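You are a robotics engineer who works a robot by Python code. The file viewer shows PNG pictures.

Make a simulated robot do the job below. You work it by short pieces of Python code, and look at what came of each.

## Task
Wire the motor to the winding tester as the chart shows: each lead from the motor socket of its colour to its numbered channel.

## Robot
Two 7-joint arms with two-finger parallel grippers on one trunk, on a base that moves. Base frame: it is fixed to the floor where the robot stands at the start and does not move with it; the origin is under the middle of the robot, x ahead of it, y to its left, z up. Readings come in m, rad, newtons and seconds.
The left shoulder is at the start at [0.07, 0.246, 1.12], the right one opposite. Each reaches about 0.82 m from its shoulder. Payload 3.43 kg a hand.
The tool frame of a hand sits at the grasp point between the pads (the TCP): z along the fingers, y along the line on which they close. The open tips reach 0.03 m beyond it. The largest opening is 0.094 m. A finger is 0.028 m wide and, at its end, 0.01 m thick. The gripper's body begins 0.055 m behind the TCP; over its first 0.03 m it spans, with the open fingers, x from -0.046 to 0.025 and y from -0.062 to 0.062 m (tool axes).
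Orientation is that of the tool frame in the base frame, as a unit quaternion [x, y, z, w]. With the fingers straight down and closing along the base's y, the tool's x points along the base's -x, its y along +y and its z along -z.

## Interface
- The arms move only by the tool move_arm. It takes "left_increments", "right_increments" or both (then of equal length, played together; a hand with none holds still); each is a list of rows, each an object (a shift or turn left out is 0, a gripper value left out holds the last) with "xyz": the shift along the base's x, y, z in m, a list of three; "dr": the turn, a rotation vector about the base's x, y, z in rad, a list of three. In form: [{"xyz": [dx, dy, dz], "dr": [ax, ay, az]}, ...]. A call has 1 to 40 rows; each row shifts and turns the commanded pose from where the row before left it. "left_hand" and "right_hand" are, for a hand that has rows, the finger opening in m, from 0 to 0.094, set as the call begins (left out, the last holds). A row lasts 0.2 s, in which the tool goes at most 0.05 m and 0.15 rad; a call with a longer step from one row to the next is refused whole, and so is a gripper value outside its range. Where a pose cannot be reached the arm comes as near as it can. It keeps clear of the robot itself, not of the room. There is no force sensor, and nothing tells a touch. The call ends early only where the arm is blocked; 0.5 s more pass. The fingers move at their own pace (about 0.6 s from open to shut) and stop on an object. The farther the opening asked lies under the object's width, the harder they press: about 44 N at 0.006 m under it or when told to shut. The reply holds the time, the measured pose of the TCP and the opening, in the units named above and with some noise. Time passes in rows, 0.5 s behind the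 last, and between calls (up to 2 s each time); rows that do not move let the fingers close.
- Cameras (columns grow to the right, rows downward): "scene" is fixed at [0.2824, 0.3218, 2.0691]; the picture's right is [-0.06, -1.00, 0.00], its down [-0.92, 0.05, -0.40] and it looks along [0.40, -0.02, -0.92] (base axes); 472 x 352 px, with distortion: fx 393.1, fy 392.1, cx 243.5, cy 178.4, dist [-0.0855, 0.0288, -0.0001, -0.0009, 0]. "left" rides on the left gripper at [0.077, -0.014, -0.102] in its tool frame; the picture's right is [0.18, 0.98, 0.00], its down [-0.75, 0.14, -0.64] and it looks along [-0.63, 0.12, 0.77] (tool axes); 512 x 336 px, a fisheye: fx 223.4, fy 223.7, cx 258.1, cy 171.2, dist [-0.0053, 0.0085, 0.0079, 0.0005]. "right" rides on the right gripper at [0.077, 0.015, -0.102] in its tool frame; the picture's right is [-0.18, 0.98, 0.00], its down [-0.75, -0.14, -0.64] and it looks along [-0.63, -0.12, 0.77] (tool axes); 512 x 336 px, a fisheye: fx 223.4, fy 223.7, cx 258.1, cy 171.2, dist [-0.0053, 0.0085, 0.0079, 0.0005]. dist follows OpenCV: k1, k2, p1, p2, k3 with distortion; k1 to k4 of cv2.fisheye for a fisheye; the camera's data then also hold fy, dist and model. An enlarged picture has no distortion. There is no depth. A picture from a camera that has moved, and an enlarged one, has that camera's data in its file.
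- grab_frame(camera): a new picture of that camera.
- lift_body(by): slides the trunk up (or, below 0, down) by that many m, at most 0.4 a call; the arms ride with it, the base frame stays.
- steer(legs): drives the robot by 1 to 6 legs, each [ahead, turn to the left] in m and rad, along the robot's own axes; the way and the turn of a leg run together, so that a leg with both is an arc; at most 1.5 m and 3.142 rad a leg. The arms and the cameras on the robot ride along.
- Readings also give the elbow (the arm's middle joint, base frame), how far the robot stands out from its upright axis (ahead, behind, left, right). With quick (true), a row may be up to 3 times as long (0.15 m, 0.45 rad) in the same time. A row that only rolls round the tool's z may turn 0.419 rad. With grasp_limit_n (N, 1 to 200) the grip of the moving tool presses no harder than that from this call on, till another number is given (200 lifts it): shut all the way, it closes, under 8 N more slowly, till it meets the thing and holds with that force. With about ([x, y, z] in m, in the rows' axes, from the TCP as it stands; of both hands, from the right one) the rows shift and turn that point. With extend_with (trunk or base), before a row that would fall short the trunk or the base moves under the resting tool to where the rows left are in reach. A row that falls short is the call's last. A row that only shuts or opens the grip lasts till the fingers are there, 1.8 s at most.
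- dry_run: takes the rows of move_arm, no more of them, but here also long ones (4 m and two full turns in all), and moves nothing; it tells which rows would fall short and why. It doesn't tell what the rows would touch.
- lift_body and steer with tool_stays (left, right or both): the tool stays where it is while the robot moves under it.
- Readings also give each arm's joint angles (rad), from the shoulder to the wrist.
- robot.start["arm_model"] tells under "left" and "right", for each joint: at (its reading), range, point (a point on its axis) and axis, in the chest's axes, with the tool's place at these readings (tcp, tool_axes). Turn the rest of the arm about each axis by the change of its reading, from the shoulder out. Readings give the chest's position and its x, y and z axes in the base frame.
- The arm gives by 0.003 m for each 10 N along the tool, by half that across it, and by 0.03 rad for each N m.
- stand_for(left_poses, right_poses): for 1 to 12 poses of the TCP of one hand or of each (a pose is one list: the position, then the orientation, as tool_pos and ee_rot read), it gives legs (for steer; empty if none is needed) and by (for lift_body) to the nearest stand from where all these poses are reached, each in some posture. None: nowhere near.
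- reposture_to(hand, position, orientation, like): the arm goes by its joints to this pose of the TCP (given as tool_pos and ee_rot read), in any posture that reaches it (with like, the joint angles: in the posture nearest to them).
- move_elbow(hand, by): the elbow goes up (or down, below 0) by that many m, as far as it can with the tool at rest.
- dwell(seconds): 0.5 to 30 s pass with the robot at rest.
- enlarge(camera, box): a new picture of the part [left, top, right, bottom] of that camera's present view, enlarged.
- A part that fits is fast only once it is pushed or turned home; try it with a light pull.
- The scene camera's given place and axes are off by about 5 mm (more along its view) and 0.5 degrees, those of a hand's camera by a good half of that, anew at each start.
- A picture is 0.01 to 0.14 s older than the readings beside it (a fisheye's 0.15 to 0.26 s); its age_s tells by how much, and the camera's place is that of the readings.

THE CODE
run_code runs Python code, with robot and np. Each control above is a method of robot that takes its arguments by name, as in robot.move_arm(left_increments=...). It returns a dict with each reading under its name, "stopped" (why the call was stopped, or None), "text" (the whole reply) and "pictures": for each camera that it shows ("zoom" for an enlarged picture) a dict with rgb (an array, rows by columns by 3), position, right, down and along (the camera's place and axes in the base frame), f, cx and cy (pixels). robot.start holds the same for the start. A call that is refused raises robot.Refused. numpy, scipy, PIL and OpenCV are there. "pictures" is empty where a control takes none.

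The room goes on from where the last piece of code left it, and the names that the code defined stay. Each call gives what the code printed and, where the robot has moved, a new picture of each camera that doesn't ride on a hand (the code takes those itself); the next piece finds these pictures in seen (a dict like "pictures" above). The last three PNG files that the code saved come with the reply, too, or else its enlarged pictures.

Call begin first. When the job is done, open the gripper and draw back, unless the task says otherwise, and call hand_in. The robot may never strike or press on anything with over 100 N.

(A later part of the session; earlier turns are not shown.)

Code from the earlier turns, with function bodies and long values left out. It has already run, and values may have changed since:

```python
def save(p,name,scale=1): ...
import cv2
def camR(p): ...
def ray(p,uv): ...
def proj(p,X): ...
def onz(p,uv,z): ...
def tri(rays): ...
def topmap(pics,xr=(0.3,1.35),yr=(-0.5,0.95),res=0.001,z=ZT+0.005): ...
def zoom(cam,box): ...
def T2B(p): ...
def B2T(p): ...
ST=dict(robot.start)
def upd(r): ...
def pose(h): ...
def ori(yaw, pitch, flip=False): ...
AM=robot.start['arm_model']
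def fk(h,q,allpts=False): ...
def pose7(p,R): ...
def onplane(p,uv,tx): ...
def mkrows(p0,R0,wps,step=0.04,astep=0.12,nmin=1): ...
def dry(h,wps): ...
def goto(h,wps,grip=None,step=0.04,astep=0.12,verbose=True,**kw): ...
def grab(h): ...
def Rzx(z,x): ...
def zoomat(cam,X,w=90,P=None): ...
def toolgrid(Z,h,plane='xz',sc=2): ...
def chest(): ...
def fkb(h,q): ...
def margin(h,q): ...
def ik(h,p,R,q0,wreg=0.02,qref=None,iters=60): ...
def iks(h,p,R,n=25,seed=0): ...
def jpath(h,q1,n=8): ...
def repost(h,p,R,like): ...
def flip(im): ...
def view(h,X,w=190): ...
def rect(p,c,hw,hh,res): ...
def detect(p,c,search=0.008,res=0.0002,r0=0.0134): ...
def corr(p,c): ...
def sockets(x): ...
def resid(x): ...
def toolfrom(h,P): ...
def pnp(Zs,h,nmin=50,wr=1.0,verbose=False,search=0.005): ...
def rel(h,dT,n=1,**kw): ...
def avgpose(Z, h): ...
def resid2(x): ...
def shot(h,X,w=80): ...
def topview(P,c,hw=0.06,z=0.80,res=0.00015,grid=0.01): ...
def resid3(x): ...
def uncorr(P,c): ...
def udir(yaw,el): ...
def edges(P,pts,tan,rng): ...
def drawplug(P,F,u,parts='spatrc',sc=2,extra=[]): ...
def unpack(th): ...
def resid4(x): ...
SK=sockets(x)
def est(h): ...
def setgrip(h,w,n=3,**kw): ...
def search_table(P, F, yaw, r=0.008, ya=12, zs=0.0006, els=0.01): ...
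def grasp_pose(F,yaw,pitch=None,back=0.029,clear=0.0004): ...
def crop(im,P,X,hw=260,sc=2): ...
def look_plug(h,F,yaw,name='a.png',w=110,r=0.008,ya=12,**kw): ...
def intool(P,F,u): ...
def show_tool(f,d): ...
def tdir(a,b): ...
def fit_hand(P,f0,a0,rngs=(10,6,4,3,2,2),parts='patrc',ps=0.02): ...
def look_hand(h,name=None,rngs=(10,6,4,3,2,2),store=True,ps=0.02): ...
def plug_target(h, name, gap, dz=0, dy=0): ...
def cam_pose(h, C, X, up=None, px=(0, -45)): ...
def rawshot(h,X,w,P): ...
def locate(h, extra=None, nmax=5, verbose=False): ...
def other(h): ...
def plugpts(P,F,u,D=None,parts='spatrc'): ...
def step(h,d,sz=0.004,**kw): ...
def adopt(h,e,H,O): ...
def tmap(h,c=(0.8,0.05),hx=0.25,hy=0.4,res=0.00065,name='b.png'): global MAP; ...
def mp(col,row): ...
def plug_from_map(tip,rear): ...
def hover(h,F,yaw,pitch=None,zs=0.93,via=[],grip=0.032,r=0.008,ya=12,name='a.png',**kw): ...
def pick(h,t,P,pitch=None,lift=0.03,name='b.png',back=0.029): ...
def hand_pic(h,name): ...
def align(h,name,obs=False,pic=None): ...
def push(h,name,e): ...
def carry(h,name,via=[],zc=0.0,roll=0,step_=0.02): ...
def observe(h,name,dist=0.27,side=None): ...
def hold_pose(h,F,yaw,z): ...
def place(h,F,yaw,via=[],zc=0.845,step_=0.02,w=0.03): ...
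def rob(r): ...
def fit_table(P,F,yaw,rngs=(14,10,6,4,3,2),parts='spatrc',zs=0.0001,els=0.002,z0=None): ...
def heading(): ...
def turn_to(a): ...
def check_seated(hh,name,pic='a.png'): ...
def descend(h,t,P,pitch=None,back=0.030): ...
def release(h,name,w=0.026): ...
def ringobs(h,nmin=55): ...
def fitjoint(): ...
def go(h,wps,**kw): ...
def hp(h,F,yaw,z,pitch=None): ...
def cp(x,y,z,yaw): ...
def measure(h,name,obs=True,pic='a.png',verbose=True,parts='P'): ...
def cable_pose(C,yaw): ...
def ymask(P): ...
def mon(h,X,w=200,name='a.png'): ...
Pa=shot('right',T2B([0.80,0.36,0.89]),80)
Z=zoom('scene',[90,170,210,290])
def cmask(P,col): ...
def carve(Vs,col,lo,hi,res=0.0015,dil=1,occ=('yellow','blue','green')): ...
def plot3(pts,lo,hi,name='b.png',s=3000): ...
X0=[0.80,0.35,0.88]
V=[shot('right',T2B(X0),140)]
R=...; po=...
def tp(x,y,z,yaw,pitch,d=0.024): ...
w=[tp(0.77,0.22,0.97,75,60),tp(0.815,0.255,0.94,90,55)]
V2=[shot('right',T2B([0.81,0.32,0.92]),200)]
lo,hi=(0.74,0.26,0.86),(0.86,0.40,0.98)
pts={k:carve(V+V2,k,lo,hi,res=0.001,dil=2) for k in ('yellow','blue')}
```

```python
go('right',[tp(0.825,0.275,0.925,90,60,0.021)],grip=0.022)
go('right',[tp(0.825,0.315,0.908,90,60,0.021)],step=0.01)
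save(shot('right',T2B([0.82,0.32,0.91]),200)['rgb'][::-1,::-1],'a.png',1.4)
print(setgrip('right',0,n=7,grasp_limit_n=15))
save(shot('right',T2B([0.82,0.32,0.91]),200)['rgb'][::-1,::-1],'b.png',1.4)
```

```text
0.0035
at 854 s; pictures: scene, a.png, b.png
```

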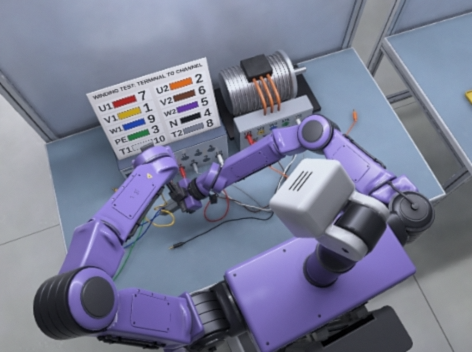

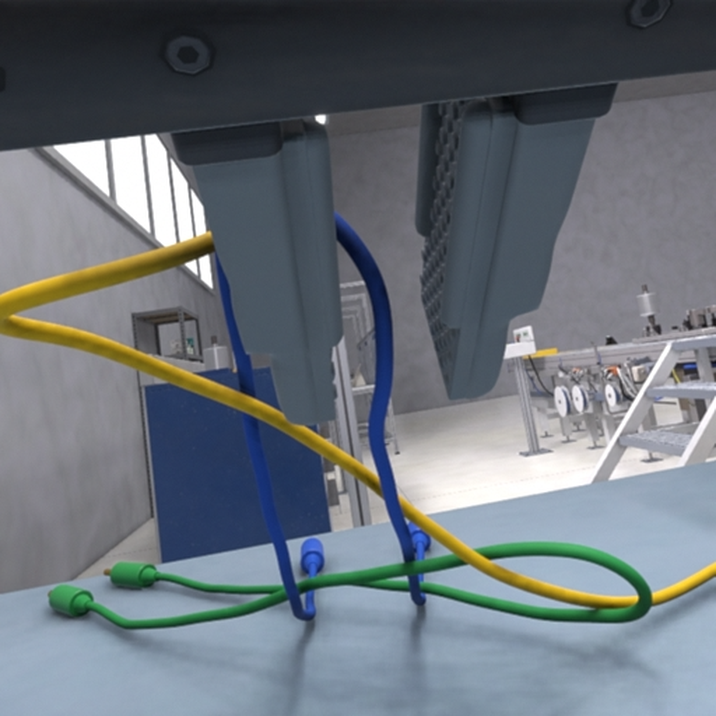

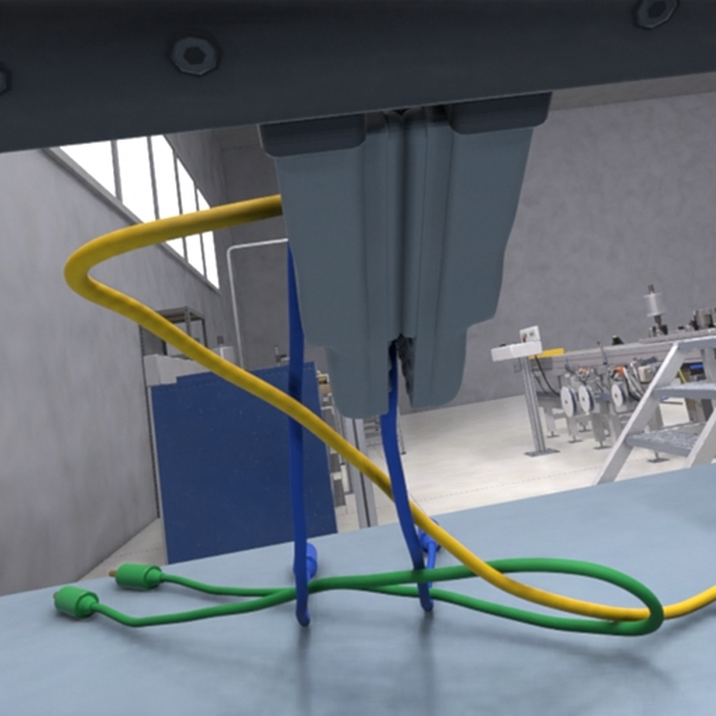

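```python
go('right',[tp(0.81,0.30,0.865,90,48,0.021)],step=0.008)
save(shot('right',T2B([0.81,0.33,0.87]),230)['rgb'][::-1,::-1],'a.png',1.4)
go('right',[tp(0.795,0.29,0.822,90,35,0.021)],step=0.008)
save(shot('right',T2B([0.80,0.33,0.83]),230)['rgb'][::-1,::-1],'b.png',1.4)
Z=zoom('scene',[100,180,220,280]); save(Z['rgb'],'c.png',2)
```

```text
Traceback (most recent call last):
  File "code120", line 3, in <module>
    go('right',[tp(0.795,0.29,0.822,90,35,0.021)],step=0.008)
    ~~^^^^^^^^^^^^^^^^^^^^^^^^^^^^^^^^^^^^^^^^^^^^^^^^^^^^^^^
  File "code69", line 5, in go
    if 'every row' not in d: raise RuntimeError(d)
                             ^^^^^^^^^^^^^^^^^^^^^
RuntimeError: right hand would fall short: row 1 (row 1: joint 2, 5 at its end (1 is at the shoulder); short by 0.009 m and 0.052 rad; another posture of the arm reaches the last pose; with extend_with the robot looks for a place from which the rows are in reach)
at 857 s; pictures: scene, a.png
```

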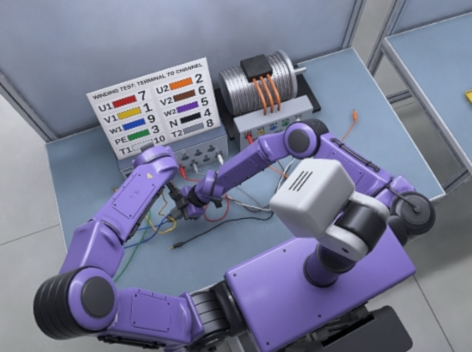

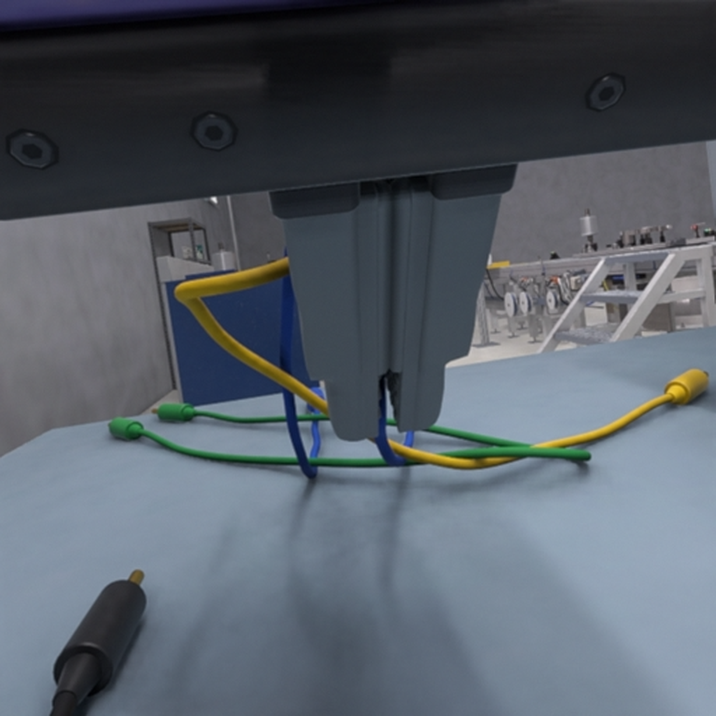

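```python
print(ST['right_joint angles'])
for cand in [(0.79,0.28,0.825,90,48),(0.79,0.27,0.825,95,46),(0.79,0.27,0.83,100,48),(0.78,0.26,0.83,90,50)]:
    w=[tp(*cand,0.021)]; d=dry('right',w); print(cand,d[:150])
    if 'every row' in d: break
go('right',w,step=0.008)
save(shot('right',T2B([0.80,0.33,0.85]),230)['rgb'][::-1,::-1],'b.png',1.4)
Z=zoom('scene',[100,180,220,280]); save(Z['rgb'],'c.png',2)
```

```text
[1.602, -0.262, 0.702, 1.251, -2.264, 0.155, 0.908]
(0.79, 0.28, 0.825, 90, 48) every row is in reach
at 859 s; pictures: scene, b.png, c.png
```

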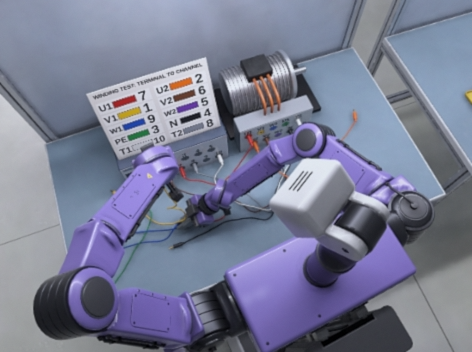

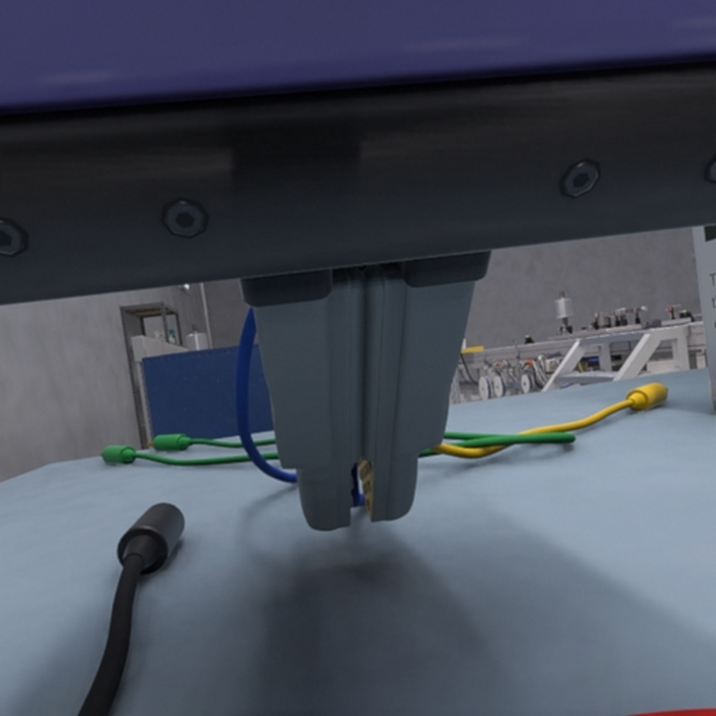

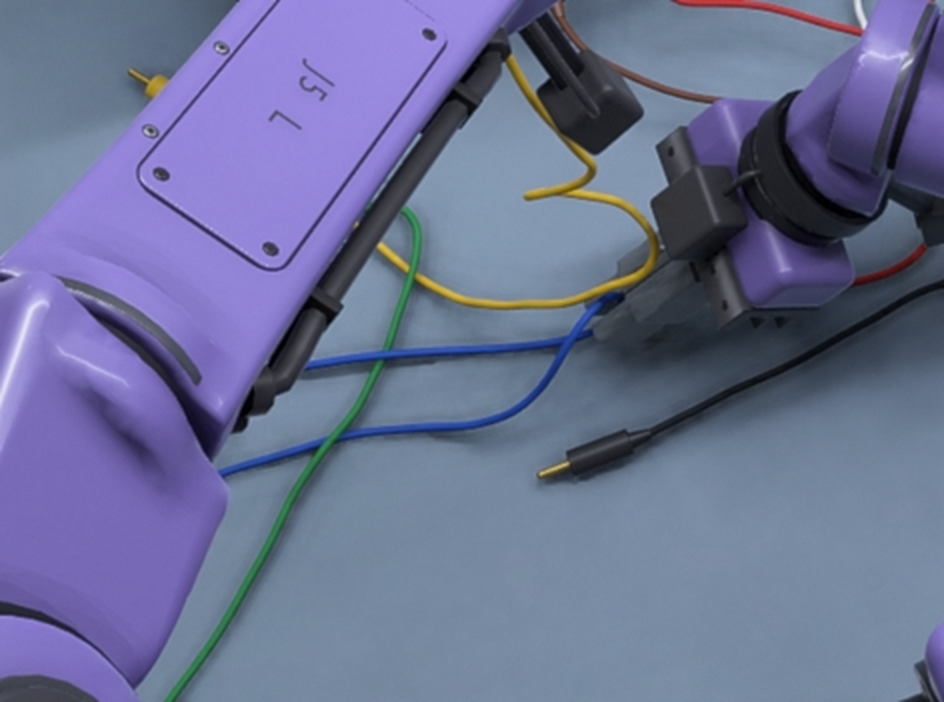

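```python
setgrip('right',0.025,n=4,grasp_limit_n=200)
go('right',[tp(0.79,0.25,0.85,90,50,0.021)],step=0.012)
go('right',[tp(0.78,0.18,0.93,90,55,0.021)],step=0.025)
po,R=cam_pose('right',T2B([0.76,-0.10,1.08]),T2B([0.82,0.35,0.85]),px=(0,-50)); go('right',[(po,R)],grip=0.094)
mon('right',[0.80,0.40,0.86],150)
print(ST['right_joint angles'],B2T(pose('right')[0]))
```

```text
[2.546, 0.195, 0.372, 2.241, -2.3, 0.365, 0.927] [0.7808 0.0232 1.0415]
at 868 s; pictures: scene, a.png
```

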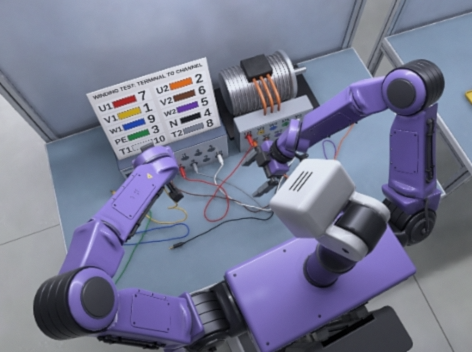

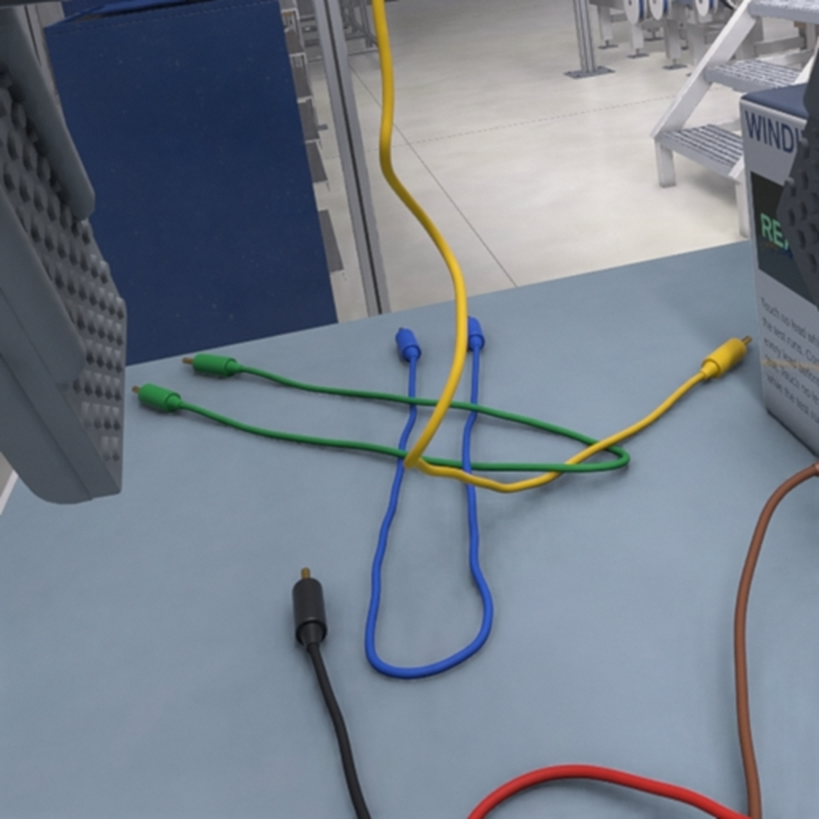

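```python
r=upd(robot.lift_body(by=-0.06)); print(r['stopped'],B2T(pose('left')[0]),B2T(pose('right')[0]))
po,R=cam_pose('right',T2B([0.82,-0.36,1.02]),T2B(SK['V1']),px=(0,-50))
print(dry('right',[(T2B([0.79,-0.05,1.03]),pose('right')[1]),(po,R)])[:300])
qs=iks('right',po,R,12)
```

```text
None [0.8587 0.2754 1.1211] [0.782  0.0228 0.9806]
every row is in reach
[ 0.98  1.6   1.99  1.98 -0.73 -1.02 -0.66] m 0.54 elbowT [ 0.5268 -0.494   1.1934]
[ 2.38 -0.04 -0.62  1.98 -2.16  1.47  0.18] m 0.36 elbowT [ 0.6978 -0.1938  1.3862]
[ 2.65  0.45 -0.37  1.98  1.12 -0.93 -2.05] m 0.32 elbowT [ 0.6372 -0.3298  1.4051]
[ 2.87  1.   -0.21  1.98  0.06 -0.7  -1.38] m 0.10 elbowT [ 0.5705 -0.4471  1.3301]
at 869 s; pictures: scene
```

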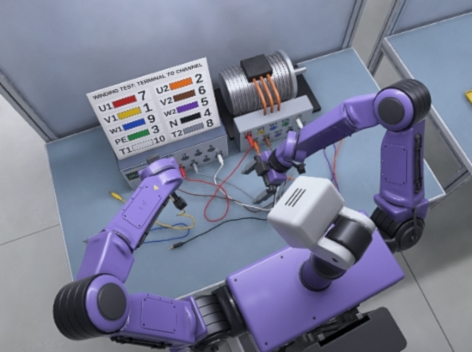

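```python
go('right',[(T2B([0.79,-0.05,1.03]),pose('right')[1]),(po,R)]); print(ST['right_joint angles'],B2T(ST['right_elbow']))
go('left',[hp('left',(0.88,0.20),0,1.04,pitch=25)],step=0.02)
r=turn_to(-25)
mon('right',[0.82,0.30,0.86],150)
```

```text
[2.627, 0.382, -0.393, 1.972, -2.463, 0.983, 0.564] [ 0.6466 -0.3137  1.4077]
heading -14.2 None [0.3906 0.0335 0.    ] [ 2.96  1.17  0.3   2.48 -1.27 -1.42  1.75] [ 2.37  0.11 -0.02  1.67 -2.47  1.05  0.72]
at 878 s; pictures: scene, a.png
```

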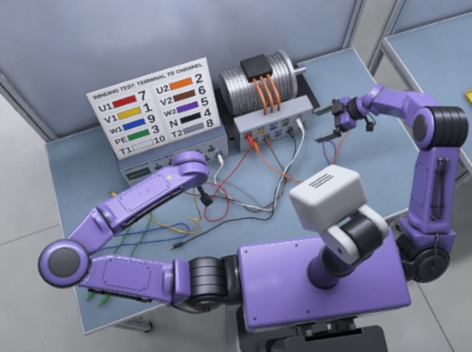

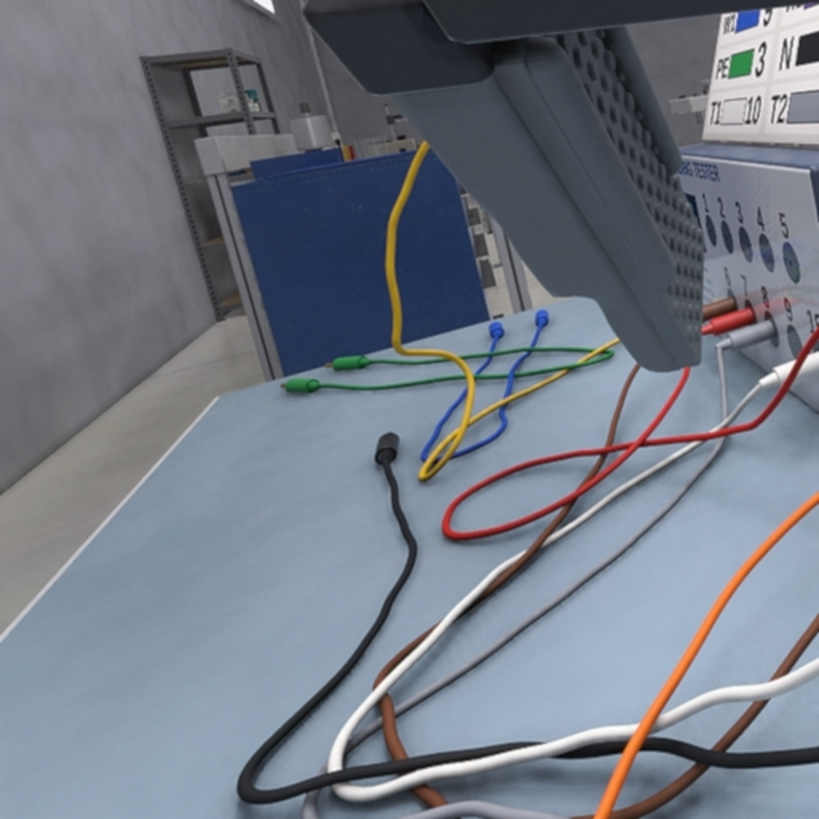

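```python
go('left',[hp('left',(0.87,0.05),0,1.0)],step=0.02)
r=turn_to(-25)
carry('left','V1',zc=0.97)
observe('right','V1')
mon('right',[0.85,0.25,0.86],170,'b.png')
print(ST['left_joint angles'],ST['right_joint angles'])
```

```text
heading -24.8 None [0.3857 0.032  0.    ] [ 2.61  0.76  0.59  2.41 -1.23 -1.25  2.16] [ 2.24 -0.08  0.11  1.43 -2.52  1.13  0.81]
[2.098, 0.323, 0.724, 1.826, -1.306, -1.075, 2.138] [2.187, -0.051, 0.148, 1.442, -2.466, 1.087, 0.724]
at 889 s; pictures: scene, b.png
```

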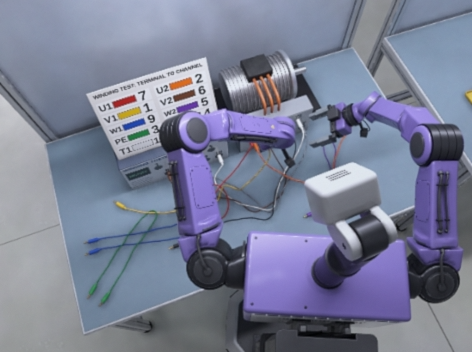

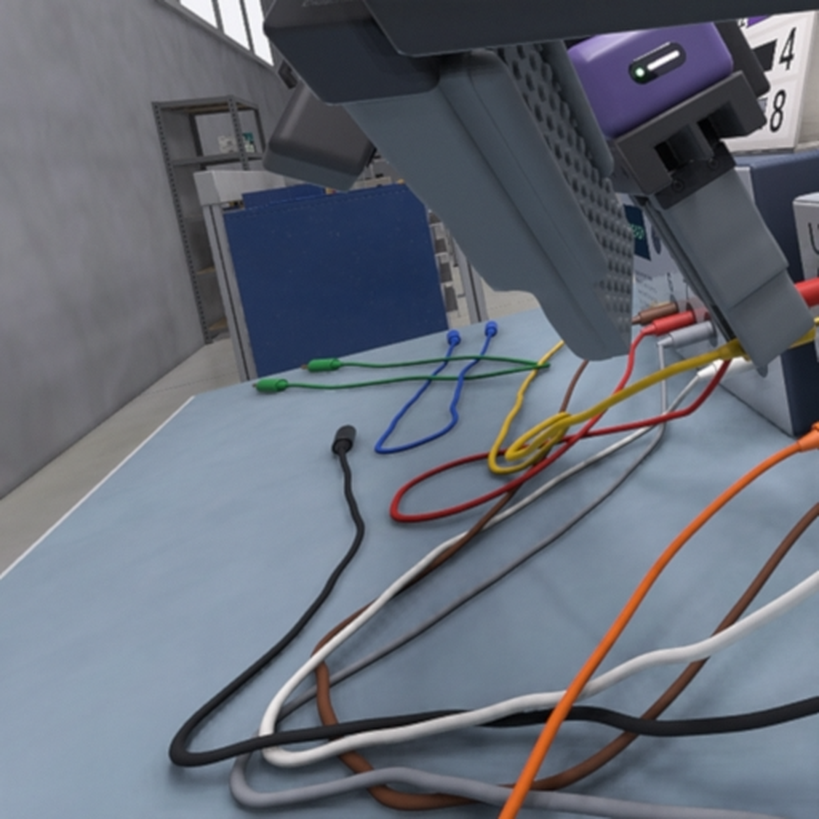

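```python
e=align('left','V1',True,'a.png')
```

```text
observer: tip-socket mm [-19.7   0.4  -0.2] yaw,el [0.2 0.3] inl 1.00 score 0.116
own [-19.5   0.4  -0.1] observer [-19.7   0.4  -0.2]
start [-19.7   0.4  -0.2] rings 5
 aligned [-4.2  0.3  0.2] rings 5
   observer: tip-socket mm [-4.2  0.3  0.2] yaw,el [0.1 0.2] inl 1.00 score 0.089
own [-4.2  0.3  0.2] observer [-4.2  0.3  0.2]
at 891 s; pictures: scene, a.png
```

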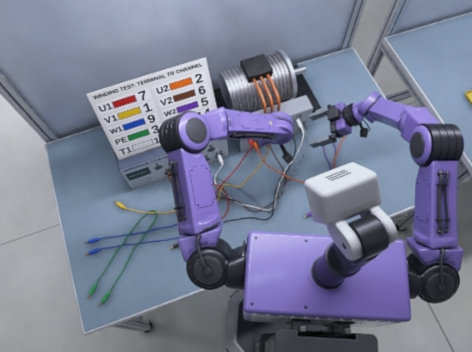

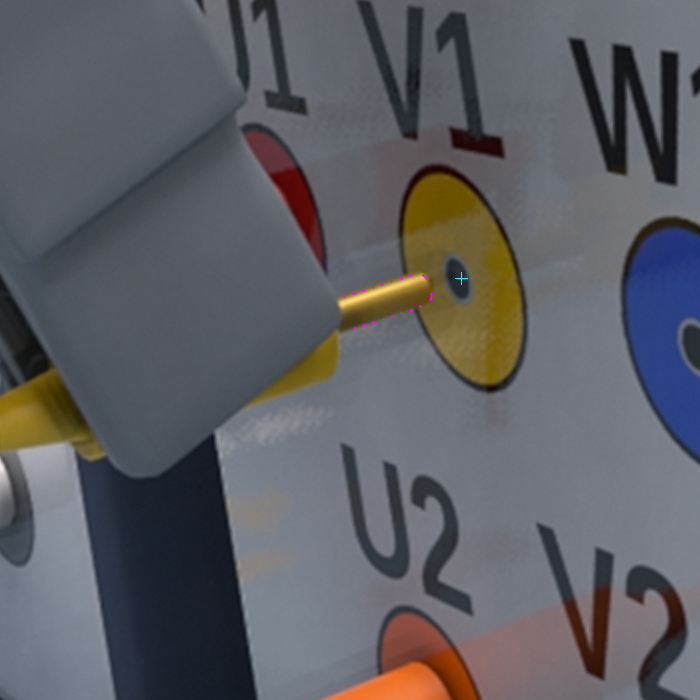

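```python
push('left','V1',e); release('left','V1'); check_seated('right','V1','c.png')
```

```text
depths [np.float64(3.9), np.float64(8.8), np.float64(10.9), np.float64(11.8), np.float64(15.6), np.float64(16.0)] lag 5.3 lat [ 0.1 -0. ]
eased [16.   0.1 -0. ]
V1 seated (left): gap -0.2 mm angles [0.  0.6] inl 1.00
V1 seated (right): gap -0.2 mm angles [-0.5  0.3] inl 1.00
at 904 s; pictures: scene, c.png
```

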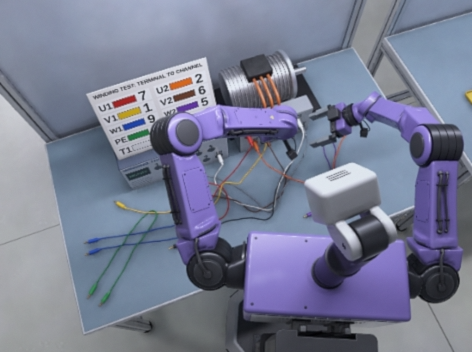

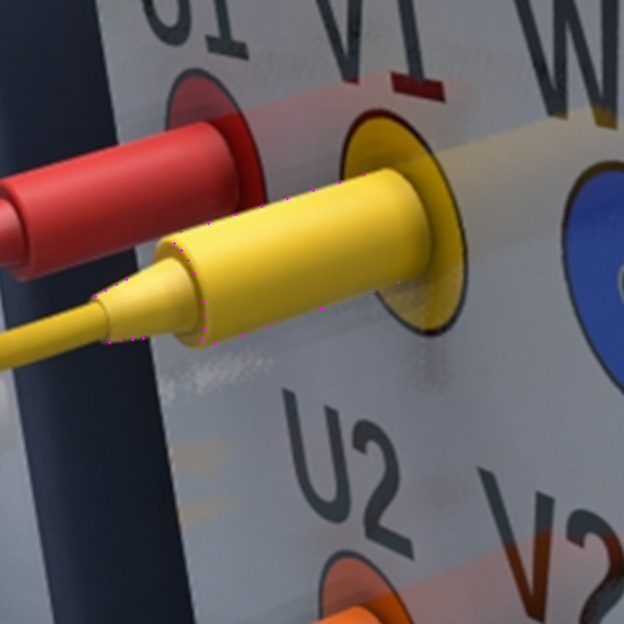

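```python
go('left',[(T2B([0.84,-0.02,1.02]),pose('left')[1]),(T2B([0.84,0.08,1.02]),ori(-20,21))],grip=0.094)
print(ST['left_joint angles'])
w=[(T2B([0.80,-0.27,1.03]),ori(70,20)),(T2B([0.76,-0.22,1.03]),ori(80,0))]
print(dry('right',w)[:300])
go('right',w); print(ST['right_joint angles'])
tmap('right',(0.80,-0.25),0.25,0.3,0.0006,'a.png')
```

```text
[2.681, 1.087, 0.454, 2.513, -1.386, -1.281, 1.723]
right hand would fall short: row 2 (row 2: the arm would meet the robot's body; short by 0.04 m and 0.244 rad; another posture of the arm reaches the last pose; with extend_with the robot looks for a place from which the rows are in reach)
Traceback (most recent call last):
  File "code128", line 5, in <module>
    go('right',w); print(ST['right_joint angles'])
    ~~^^^^^^^^^^^
  File "code69", line 5, in go
    if 'every row' not in d: raise RuntimeError(d)
                             ^^^^^^^^^^^^^^^^^^^^^
RuntimeError: right hand would fall short: row 2 (row 2: the arm would meet the robot's body; short by 0.04 m and 0.244 rad; another posture of the arm reaches the last pose; with extend_with the robot looks for a place from which the rows are in reach)
at 906 s; pictures: scene
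```

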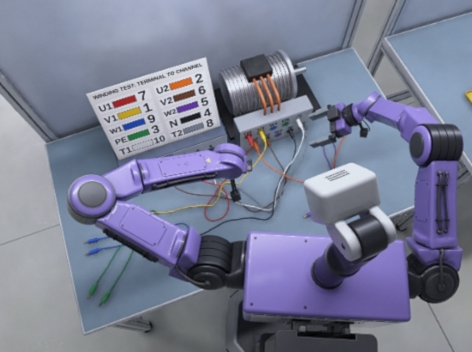

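```python
print(np.round(AM['right']['range'],2), ST['right_joint angles'])
for nm,(p,R) in dict(map=(T2B([0.76,-0.22,1.03]),ori(80,0)),grasp=grasp_pose((0.619,-0.199),100),W2=plug_target('right','W2',0)).items():
    print(nm); iks('right',p,R,14)
```

```text
[[-1.15  2.97]
 [-0.4   2.57]
 [-2.57  2.57]
 [ 0.03  2.51]
 [-2.86  2.86]
 [-2.86  2.86]
 [-3.    3.  ]] [2.185, -0.051, 0.148, 1.44, -2.468, 1.087, 0.724]
map
[2.31 0.38 0.87 1.9  1.82 1.27 2.08] m 0.61 elbowT [ 0.5103 -0.392   1.3643]
[1.95 0.56 1.25 1.9  1.36 1.63 2.08] m 0.61 elbowT [ 0.5161 -0.4425  1.2809]
[1.38 0.57 1.85 1.9  0.68 2.23 1.81] m 0.61 elbowT [ 0.5247 -0.4497  1.152 ]
[ 2.49  0.2   0.66  1.9  -0.39 -1.06 -0.61] m 0.47 elbowT [ 0.5072 -0.337   1.4076]
[ 1.18  0.5   2.06  1.91 -0.8  -2.54  0.45] m 0.32 elbowT [ 0.5279 -0.4331  1.1039]
grasp
[1.08 1.04 1.5  2.17 1.03 1.33 1.68] m 0.34 elbowT [ 0.3883 -0.4972  1.1091]
[ 2.18  0.11  0.22  2.17  0.38 -0.27 -2.36] m 0.34 elbowT [ 0.5681 -0.3497  1.3347]
[0.47 0.95 2.15 2.17 0.71 1.7  1.46] m 0.34 elbowT [ 0.3474 -0.4636  1.0314]
[ 2.14  0.27  0.29  2.17 -0.35 -0.28 -1.71] m 0.34 elbowT [ 0.5485 -0.3905  1.32  ]
[ 2.09  0.41  0.37  2.17 -0.77 -0.38 -1.31] m 0.34 elbowT [ 0.5291 -0.4221  1.3017]
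[ 1.07  1.04  1.51  2.17 -1.36 -1.33 -0.71] m 0.34 elbowT [ 0.3873 -0.4969  1.1075]
W2
[ 1.56  0.05  1.14  1.25 -1.46 -1.06  1.18] m 0.45 elbowT [ 0.6179 -0.332   1.1774]
[ 1.6   0.03  1.09  1.24  1.18  1.02 -2.51] m 0.43 elbowT [ 0.62   -0.3278  1.1868]
[ 1.29  0.12  1.51  1.24  0.7   1.34 -2.72] m 0.29 elbowT [ 0.6011 -0.3425  1.1114]
[ 1.81 -0.13  0.77  1.24  1.62  0.75 -2.46] m 0.28 elbowT [ 0.6287 -0.2885  1.2381]
[ 1.94 -0.3   0.52  1.25 -0.74 -0.55  0.86] m 0.10 elbowT [ 0.6299 -0.2411  1.2669]
at 906 s; pictures: none, as the robot has not moved
```

```python
p,R=T2B([0.78,-0.28,1.05]),ori(70,20)
q1,err=ik('right',p,R,[1.9,0.6,1.25,1.9,-1.0,-1.4,0.0],qref=[1.9,0.6,1.25,1.9,-1.0,-1.4,0.0]); print(np.round(q1,2),err); jpath('right',q1)
```

```text
[ 1.85  0.84  1.35  1.84 -0.74 -1.47 -0.31] 3.6900796973456687e-16
tcp [ 0.8854 -0.2388  0.9805] wrist [ 0.8304 -0.3659  1.1107] elbow [ 0.5868 -0.3103  1.335 ] cam [ 0.8282 -0.3648  0.994 ]
tcp [ 0.9202 -0.2295  0.977 ] wrist [ 0.8217 -0.3446  1.0917] elbow [ 0.5791 -0.3419  1.3239] cam [ 0.8448 -0.3463  0.9773]
tcp [ 0.9409 -0.2356  0.9781] wrist [ 0.8143 -0.3245  1.0885] elbow [ 0.5678 -0.372   1.3115] cam [ 0.8469 -0.338   0.9772]
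tcp [ 0.9415 -0.2488  0.9789] wrist [ 0.8079 -0.3097  1.0996] elbow [ 0.5528 -0.4002  1.2982] cam [ 0.8342 -0.3366  0.9891]
tcp [ 0.9213 -0.2601  0.9816] wrist [ 0.8011 -0.3034  1.1222] elbow [ 0.534  -0.4263  1.2845] cam [ 0.8115 -0.3398  1.0118]
tcp [ 0.8841 -0.266   0.9924] wrist [ 0.7919 -0.307   1.1534] elbow [ 0.5114 -0.4497  1.2707] cam [ 0.7852 -0.3486  1.0446]
tcp [ 0.8352 -0.2703  1.0156] wrist [ 0.7781 -0.3201  1.1898] elbow [ 0.4853 -0.4701  1.2574] cam [ 0.7605 -0.3656  1.0838]
tcp [ 0.78 -0.28  1.05] wrist [ 0.7578 -0.3411  1.2285] elbow [ 0.4557 -0.4868  1.2449] cam [ 0.7398 -0.3904  1.1243]
at 906 s; pictures: none, as the robot has not moved
```

```python
go('right',[(T2B([0.84,-0.26,1.08]),pose('right')[1])])
p,R=T2B([0.78,-0.28,1.08]),ori(70,20)
q1,err=ik('right',p,R,q1,qref=q1); jpath('right',q1,6)
repost('right',p,R,q1)
go('right',[(T2B([0.76,-0.22,1.03]),ori(80,0))]); print(ST['right_joint angles'])
tmap('right',(0.80,-0.25),0.25,0.3,0.0006,'a.png'); print(MAP)
```

```text
tcp [ 0.8397 -0.2614  1.0795] wrist [ 0.7848 -0.3886  1.2096] elbow [ 0.5268 -0.3046  1.4073] cam [ 0.7825 -0.3874  1.0929]
tcp [ 0.9046 -0.2327  1.0683] wrist [ 0.7918 -0.345   1.1722] elbow [ 0.5292 -0.3499  1.3814] cam [ 0.8285 -0.3489  1.0614]
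tcp [ 0.9346 -0.2387  1.0634] wrist [ 0.7924 -0.3109  1.1667] elbow [ 0.5237 -0.3915  1.3513] cam [ 0.8339 -0.3345  1.0602]
tcp [ 0.9169 -0.2555  1.0523] wrist [ 0.7884 -0.2971  1.1858] elbow [ 0.5095 -0.4285  1.319 ] cam [ 0.8067 -0.3364  1.0775]
tcp [ 0.8587 -0.2654  1.0528] wrist [ 0.7781 -0.308   1.2195] elbow [ 0.4863 -0.46    1.2868] cam [ 0.7693 -0.3536  1.1124]
tcp [ 0.78 -0.28  1.08] wrist [ 0.7578 -0.3411  1.2585] elbow [ 0.4543 -0.4849  1.2569] cam [ 0.7398 -0.3904  1.1543]
repost None [ 0.7799 -0.2799  1.0799] [ 1.9   0.84  1.36  1.82 -0.66 -1.54 -0.28]
[1.958, 0.562, 1.244, 1.904, -0.81, -1.635, -0.079]
(1.05, 0.04999999999999999, 0.0006)
at 914 s; pictures: scene, a.png
```

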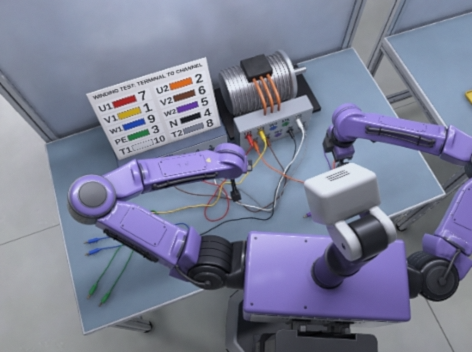

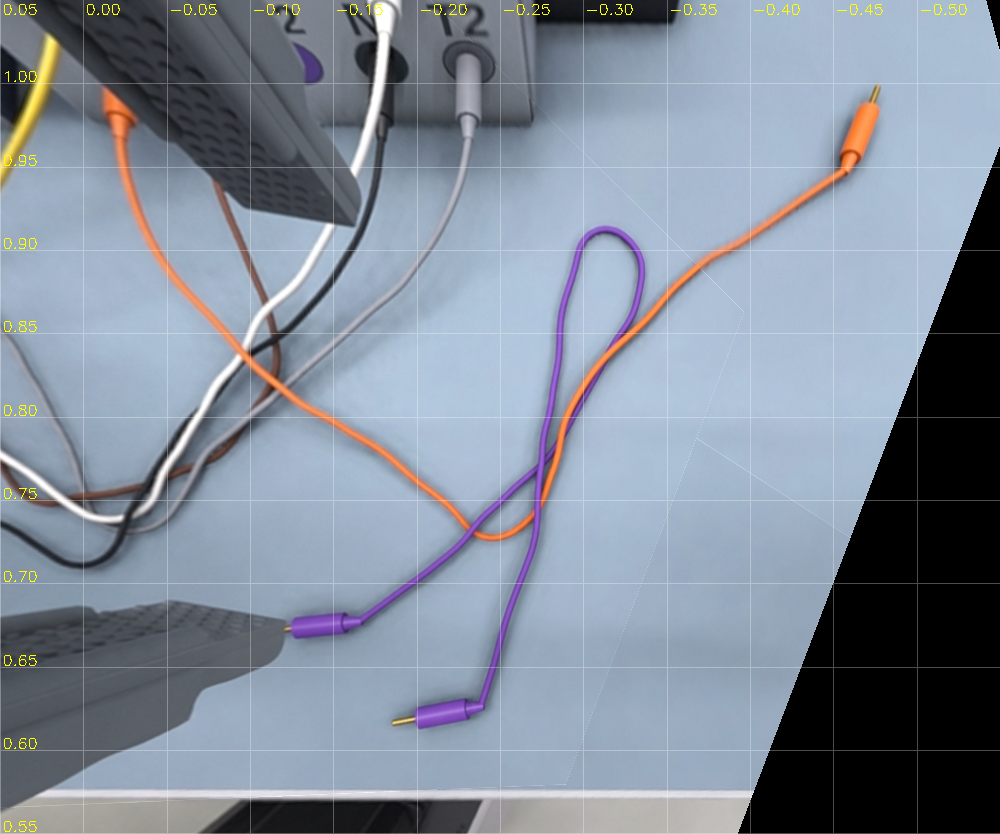

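```python
F,yaw=plug_from_map((393,723),(468,709)); print(F,yaw)
t,q,P=hover('right',F,yaw,zs=0.92); print(ST['right_joint angles'])
```

```text
[ 0.6191 -0.2015] 100.57352341856087
plug [ 0.6207 -0.2013  0.8065] yaw 100.8 el 0.0 inl 0.97
[1.487, 1.03, 1.152, 2.222, -1.244, -1.19, -0.757]
at 916 s; pictures: scene, a.png
```

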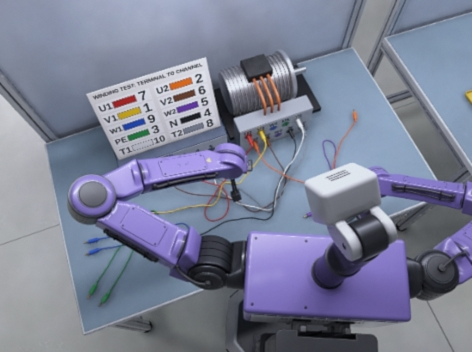

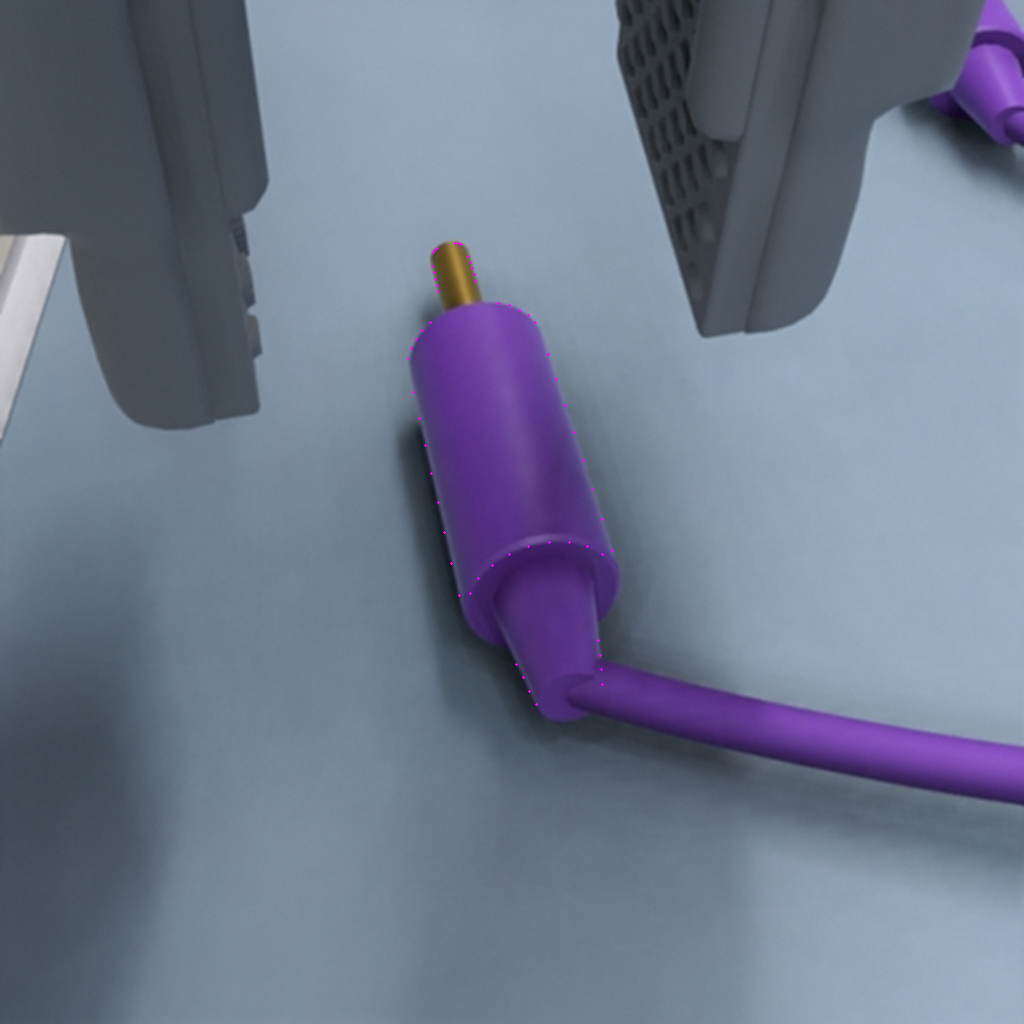

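```python
pick('right',t,P,lift=0.04,name=None)
observe('left','W2')
go('right',[hp('right',(0.67,-0.17),85,0.90),hp('right',(0.76,-0.14),45,0.96),hp('right',(0.86,-0.14),5,0.96)],step=0.02,astep=0.1)
mon('left',[0.80,-0.22,0.85],200,'a.png')
save(grab('right')['rgb'][::-1,::-1],'b.png',2); print(ST['right_joint angles'],ST['left_joint angles'])
```

```text
plug [ 0.6204 -0.2023  0.8065] yaw 100.7 el 0.0 inl 0.95
last step [-0.5666 -0.033  -2.7064]
plug [ 0.6212 -0.2028  0.8065] yaw 100.7 el 0.0 inl 0.95
before closing F_tool(mm) [-16.5   0.6  35. ] pitch 21.2 yaw 0.1 tip clearance 0.1
grip 0.0114 0.0114
[1.876, 0.34, 1.197, 1.864, -1.363, -1.218, 1.393] [2.251, 1.189, 0.508, 2.302, -1.922, -0.529, 0.74]
at 929 s; pictures: scene, a.png, b.png
```

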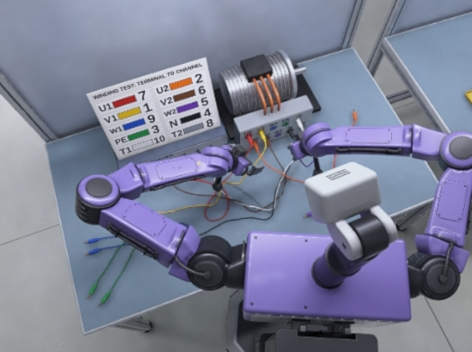

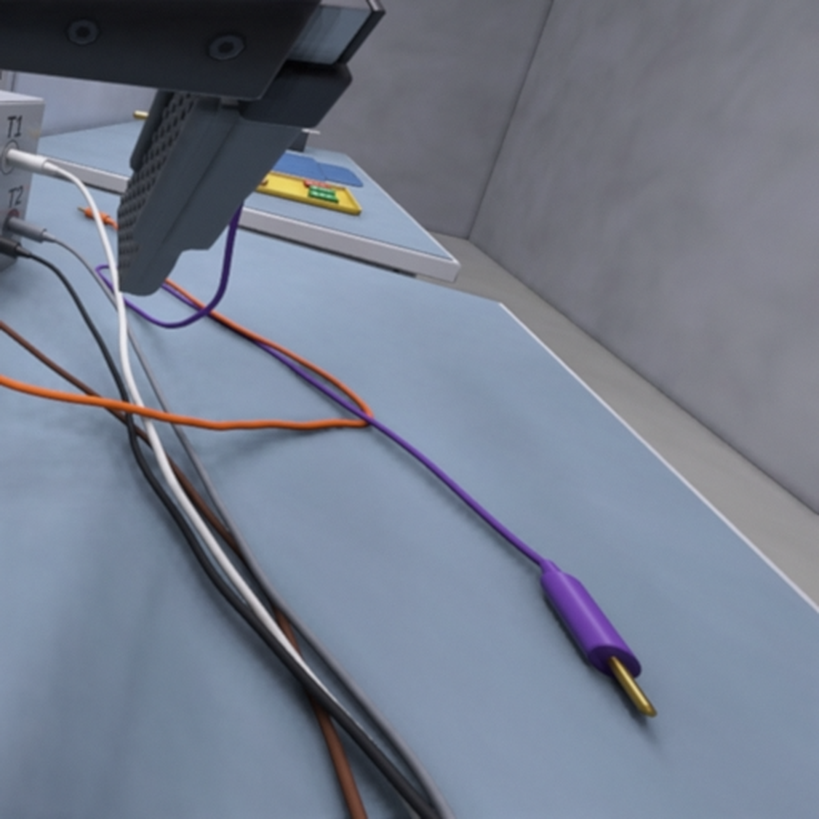

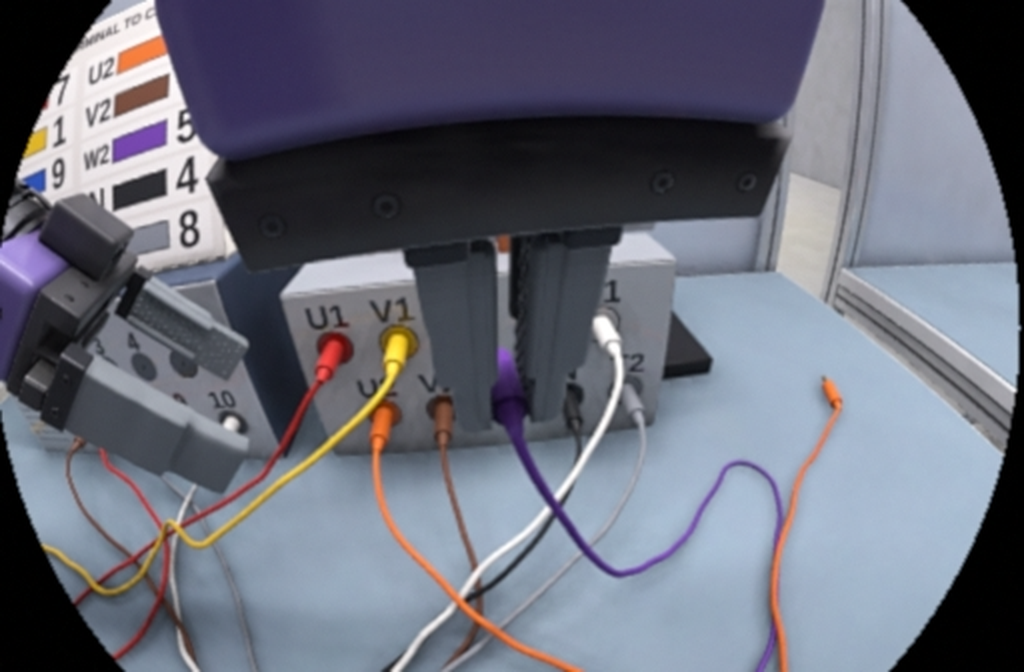

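```python
carry('right','W2',via=[hp('right',(0.915,-0.145),0,0.92)])
e=align('right','W2',True,'a.png'); save(grab('right')['rgb'][::-1,::-1],'b.png',2)
```

```text
observer: tip-socket mm [-17.4   1.1  -0.2] yaw,el [ 0.  -0.8] inl 0.82 score 0.078
own [-18.3   1.1   0.2] observer [-17.4   1.1  -0.2]
start [-17.4   1.1  -0.2] rings 4
 aligned [-3.8 -1.  -0.1] rings 4
 aligned [-4.3 -0.5 -0.3] rings 4
   observer: tip-socket mm [-4.5 -0.5 -0.4] yaw,el [-0.1 -0.2] inl 1.00 score 0.131
own [-4.3 -0.5 -0.3] observer [-4.5 -0.5 -0.4]
at 935 s; pictures: scene, a.png, b.png
```

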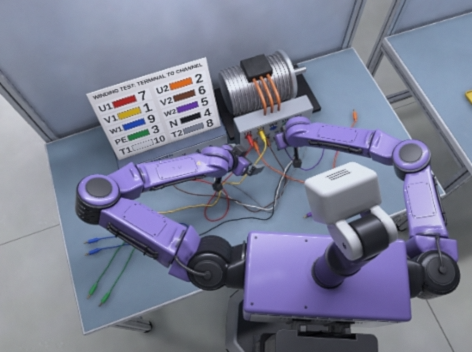

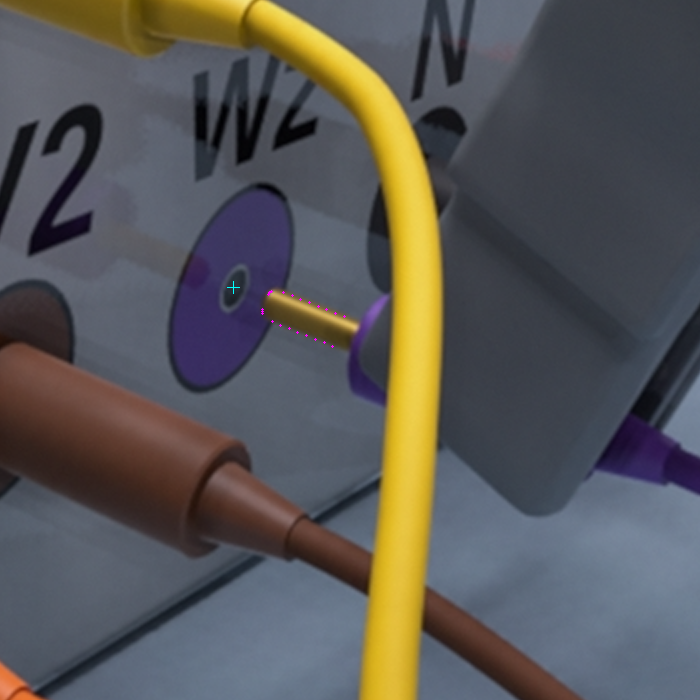

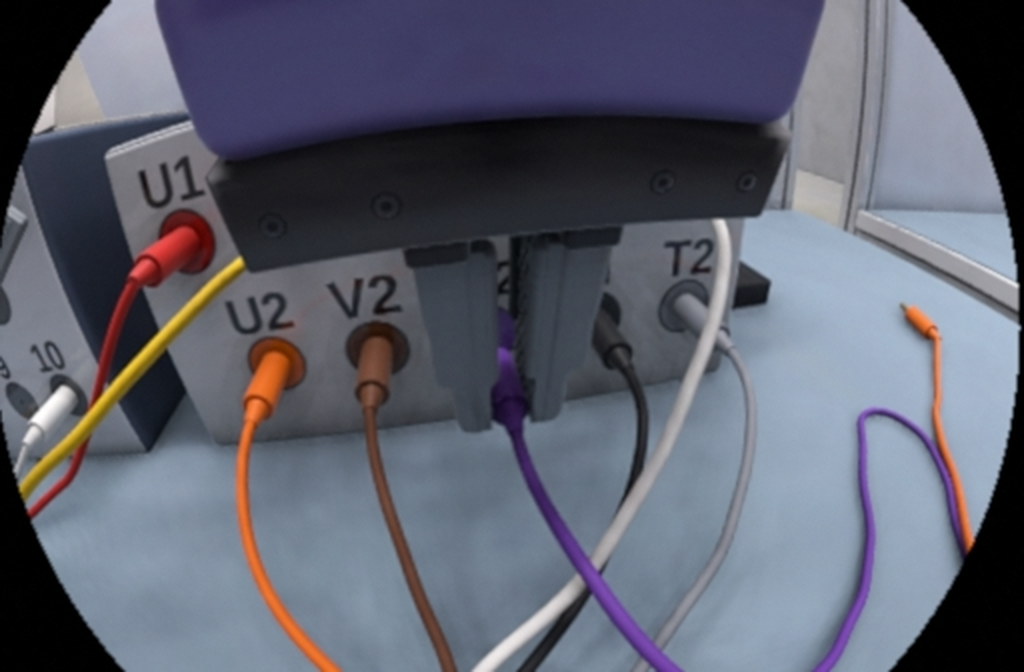

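```python
push('right','W2',e); release('right','W2'); check_seated('left','W2','c.png')
```

```text
depths [np.float64(3.7), np.float64(8.3), np.float64(11.2), np.float64(12.4), np.float64(16.1), np.float64(16.5)] lag 4.8 lat [-0.  -0.2]
eased [16.5 -0.  -0.1]
W2 seated (right): gap -0.6 mm angles [-0.   0.6] inl 1.00
W2 seated (left): gap -1.8 mm angles [0.9 0.3] inl 0.94
at 948 s; pictures: scene, c.png
```

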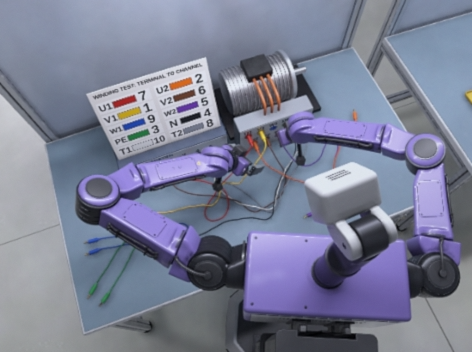

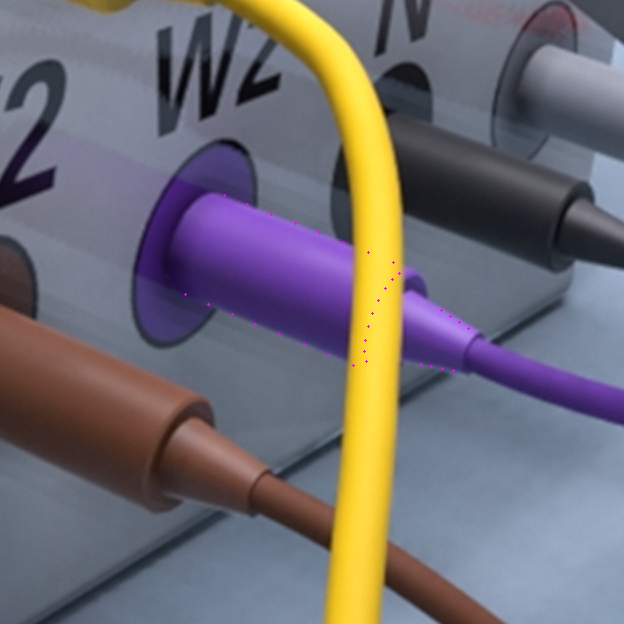

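```python
go('right',[(T2B([0.86,-0.15,1.0]),pose('right')[1]),(T2B([0.82,-0.17,1.03]),ori(30,25))],grip=0.094)
go('left',[(T2B([0.84,0.06,1.03]),ori(-30,30))])
r=turn_to(-8)
go('left',[(T2B([0.85,0.20,1.03]),ori(0,15))])
r=turn_to(8)
go('left',[(T2B([0.84,0.42,1.0]),ori(20,6))])
tmap('left',(0.84,0.43),0.23,0.25,0.0005,'a.png'); print(MAP,ST['left_joint angles'])
```

```text
Traceback (most recent call last):
  File "code136", line 2, in <module>
    go('left',[(T2B([0.84,0.06,1.03]),ori(-30,30))])
    ~~^^^^^^^^^^^^^^^^^^^^^^^^^^^^^^^^^^^^^^^^^^^^^^
  File "code69", line 5, in go
    if 'every row' not in d: raise RuntimeError(d)
                             ^^^^^^^^^^^^^^^^^^^^^
RuntimeError: left hand would fall short: row 1 (row 1: joint 4 at its end (1 is at the shoulder); short by 0.036 m and 0.209 rad; the last pose is in reach with the trunk moved by -0.1 m; with extend_with the robot looks for a place from which the rows are in reach)
at 951 s; pictures: scene
```

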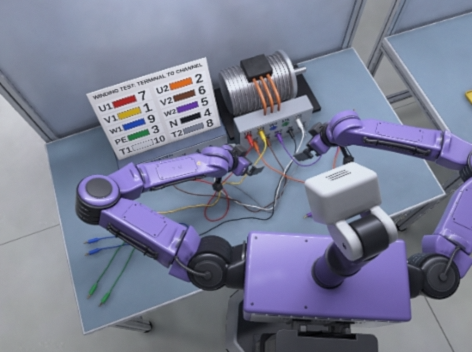

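```python
print(B2T(pose('left')[0])); rel('left',[0,0.02,0.06],3)
r=turn_to(-8)
go('left',[(T2B([0.87,0.12,1.03]),ori(-25,25)),(T2B([0.86,0.20,1.03]),ori(0,15))])
r=turn_to(8)
go('left',[(T2B([0.84,0.42,1.0]),ori(20,6))])
tmap('left',(0.84,0.43),0.23,0.25,0.0005,'a.png'); print(MAP,ST['left_joint angles'])
```

```text
[0.88   0.015  0.9517]
heading -7.6 None [0.3891 0.0344 0.    ] [ 2.2   0.76  0.78  2.1  -1.31 -0.46  0.32] [ 1.9   1.05  1.25  2.24 -1.34 -1.25  0.9 ]
heading 7.7 None [0.3884 0.0338 0.    ] [ 2.44  0.38  0.69  1.97 -0.9  -0.94  1.29] [ 2.    1.58  1.17  2.48 -1.36 -1.42  0.94]
(1.07, 0.6799999999999999, 0.0005) [2.531, 0.806, 0.335, 1.888, -0.833, -1.127, 1.11]
at 964 s; pictures: scene, a.png
```

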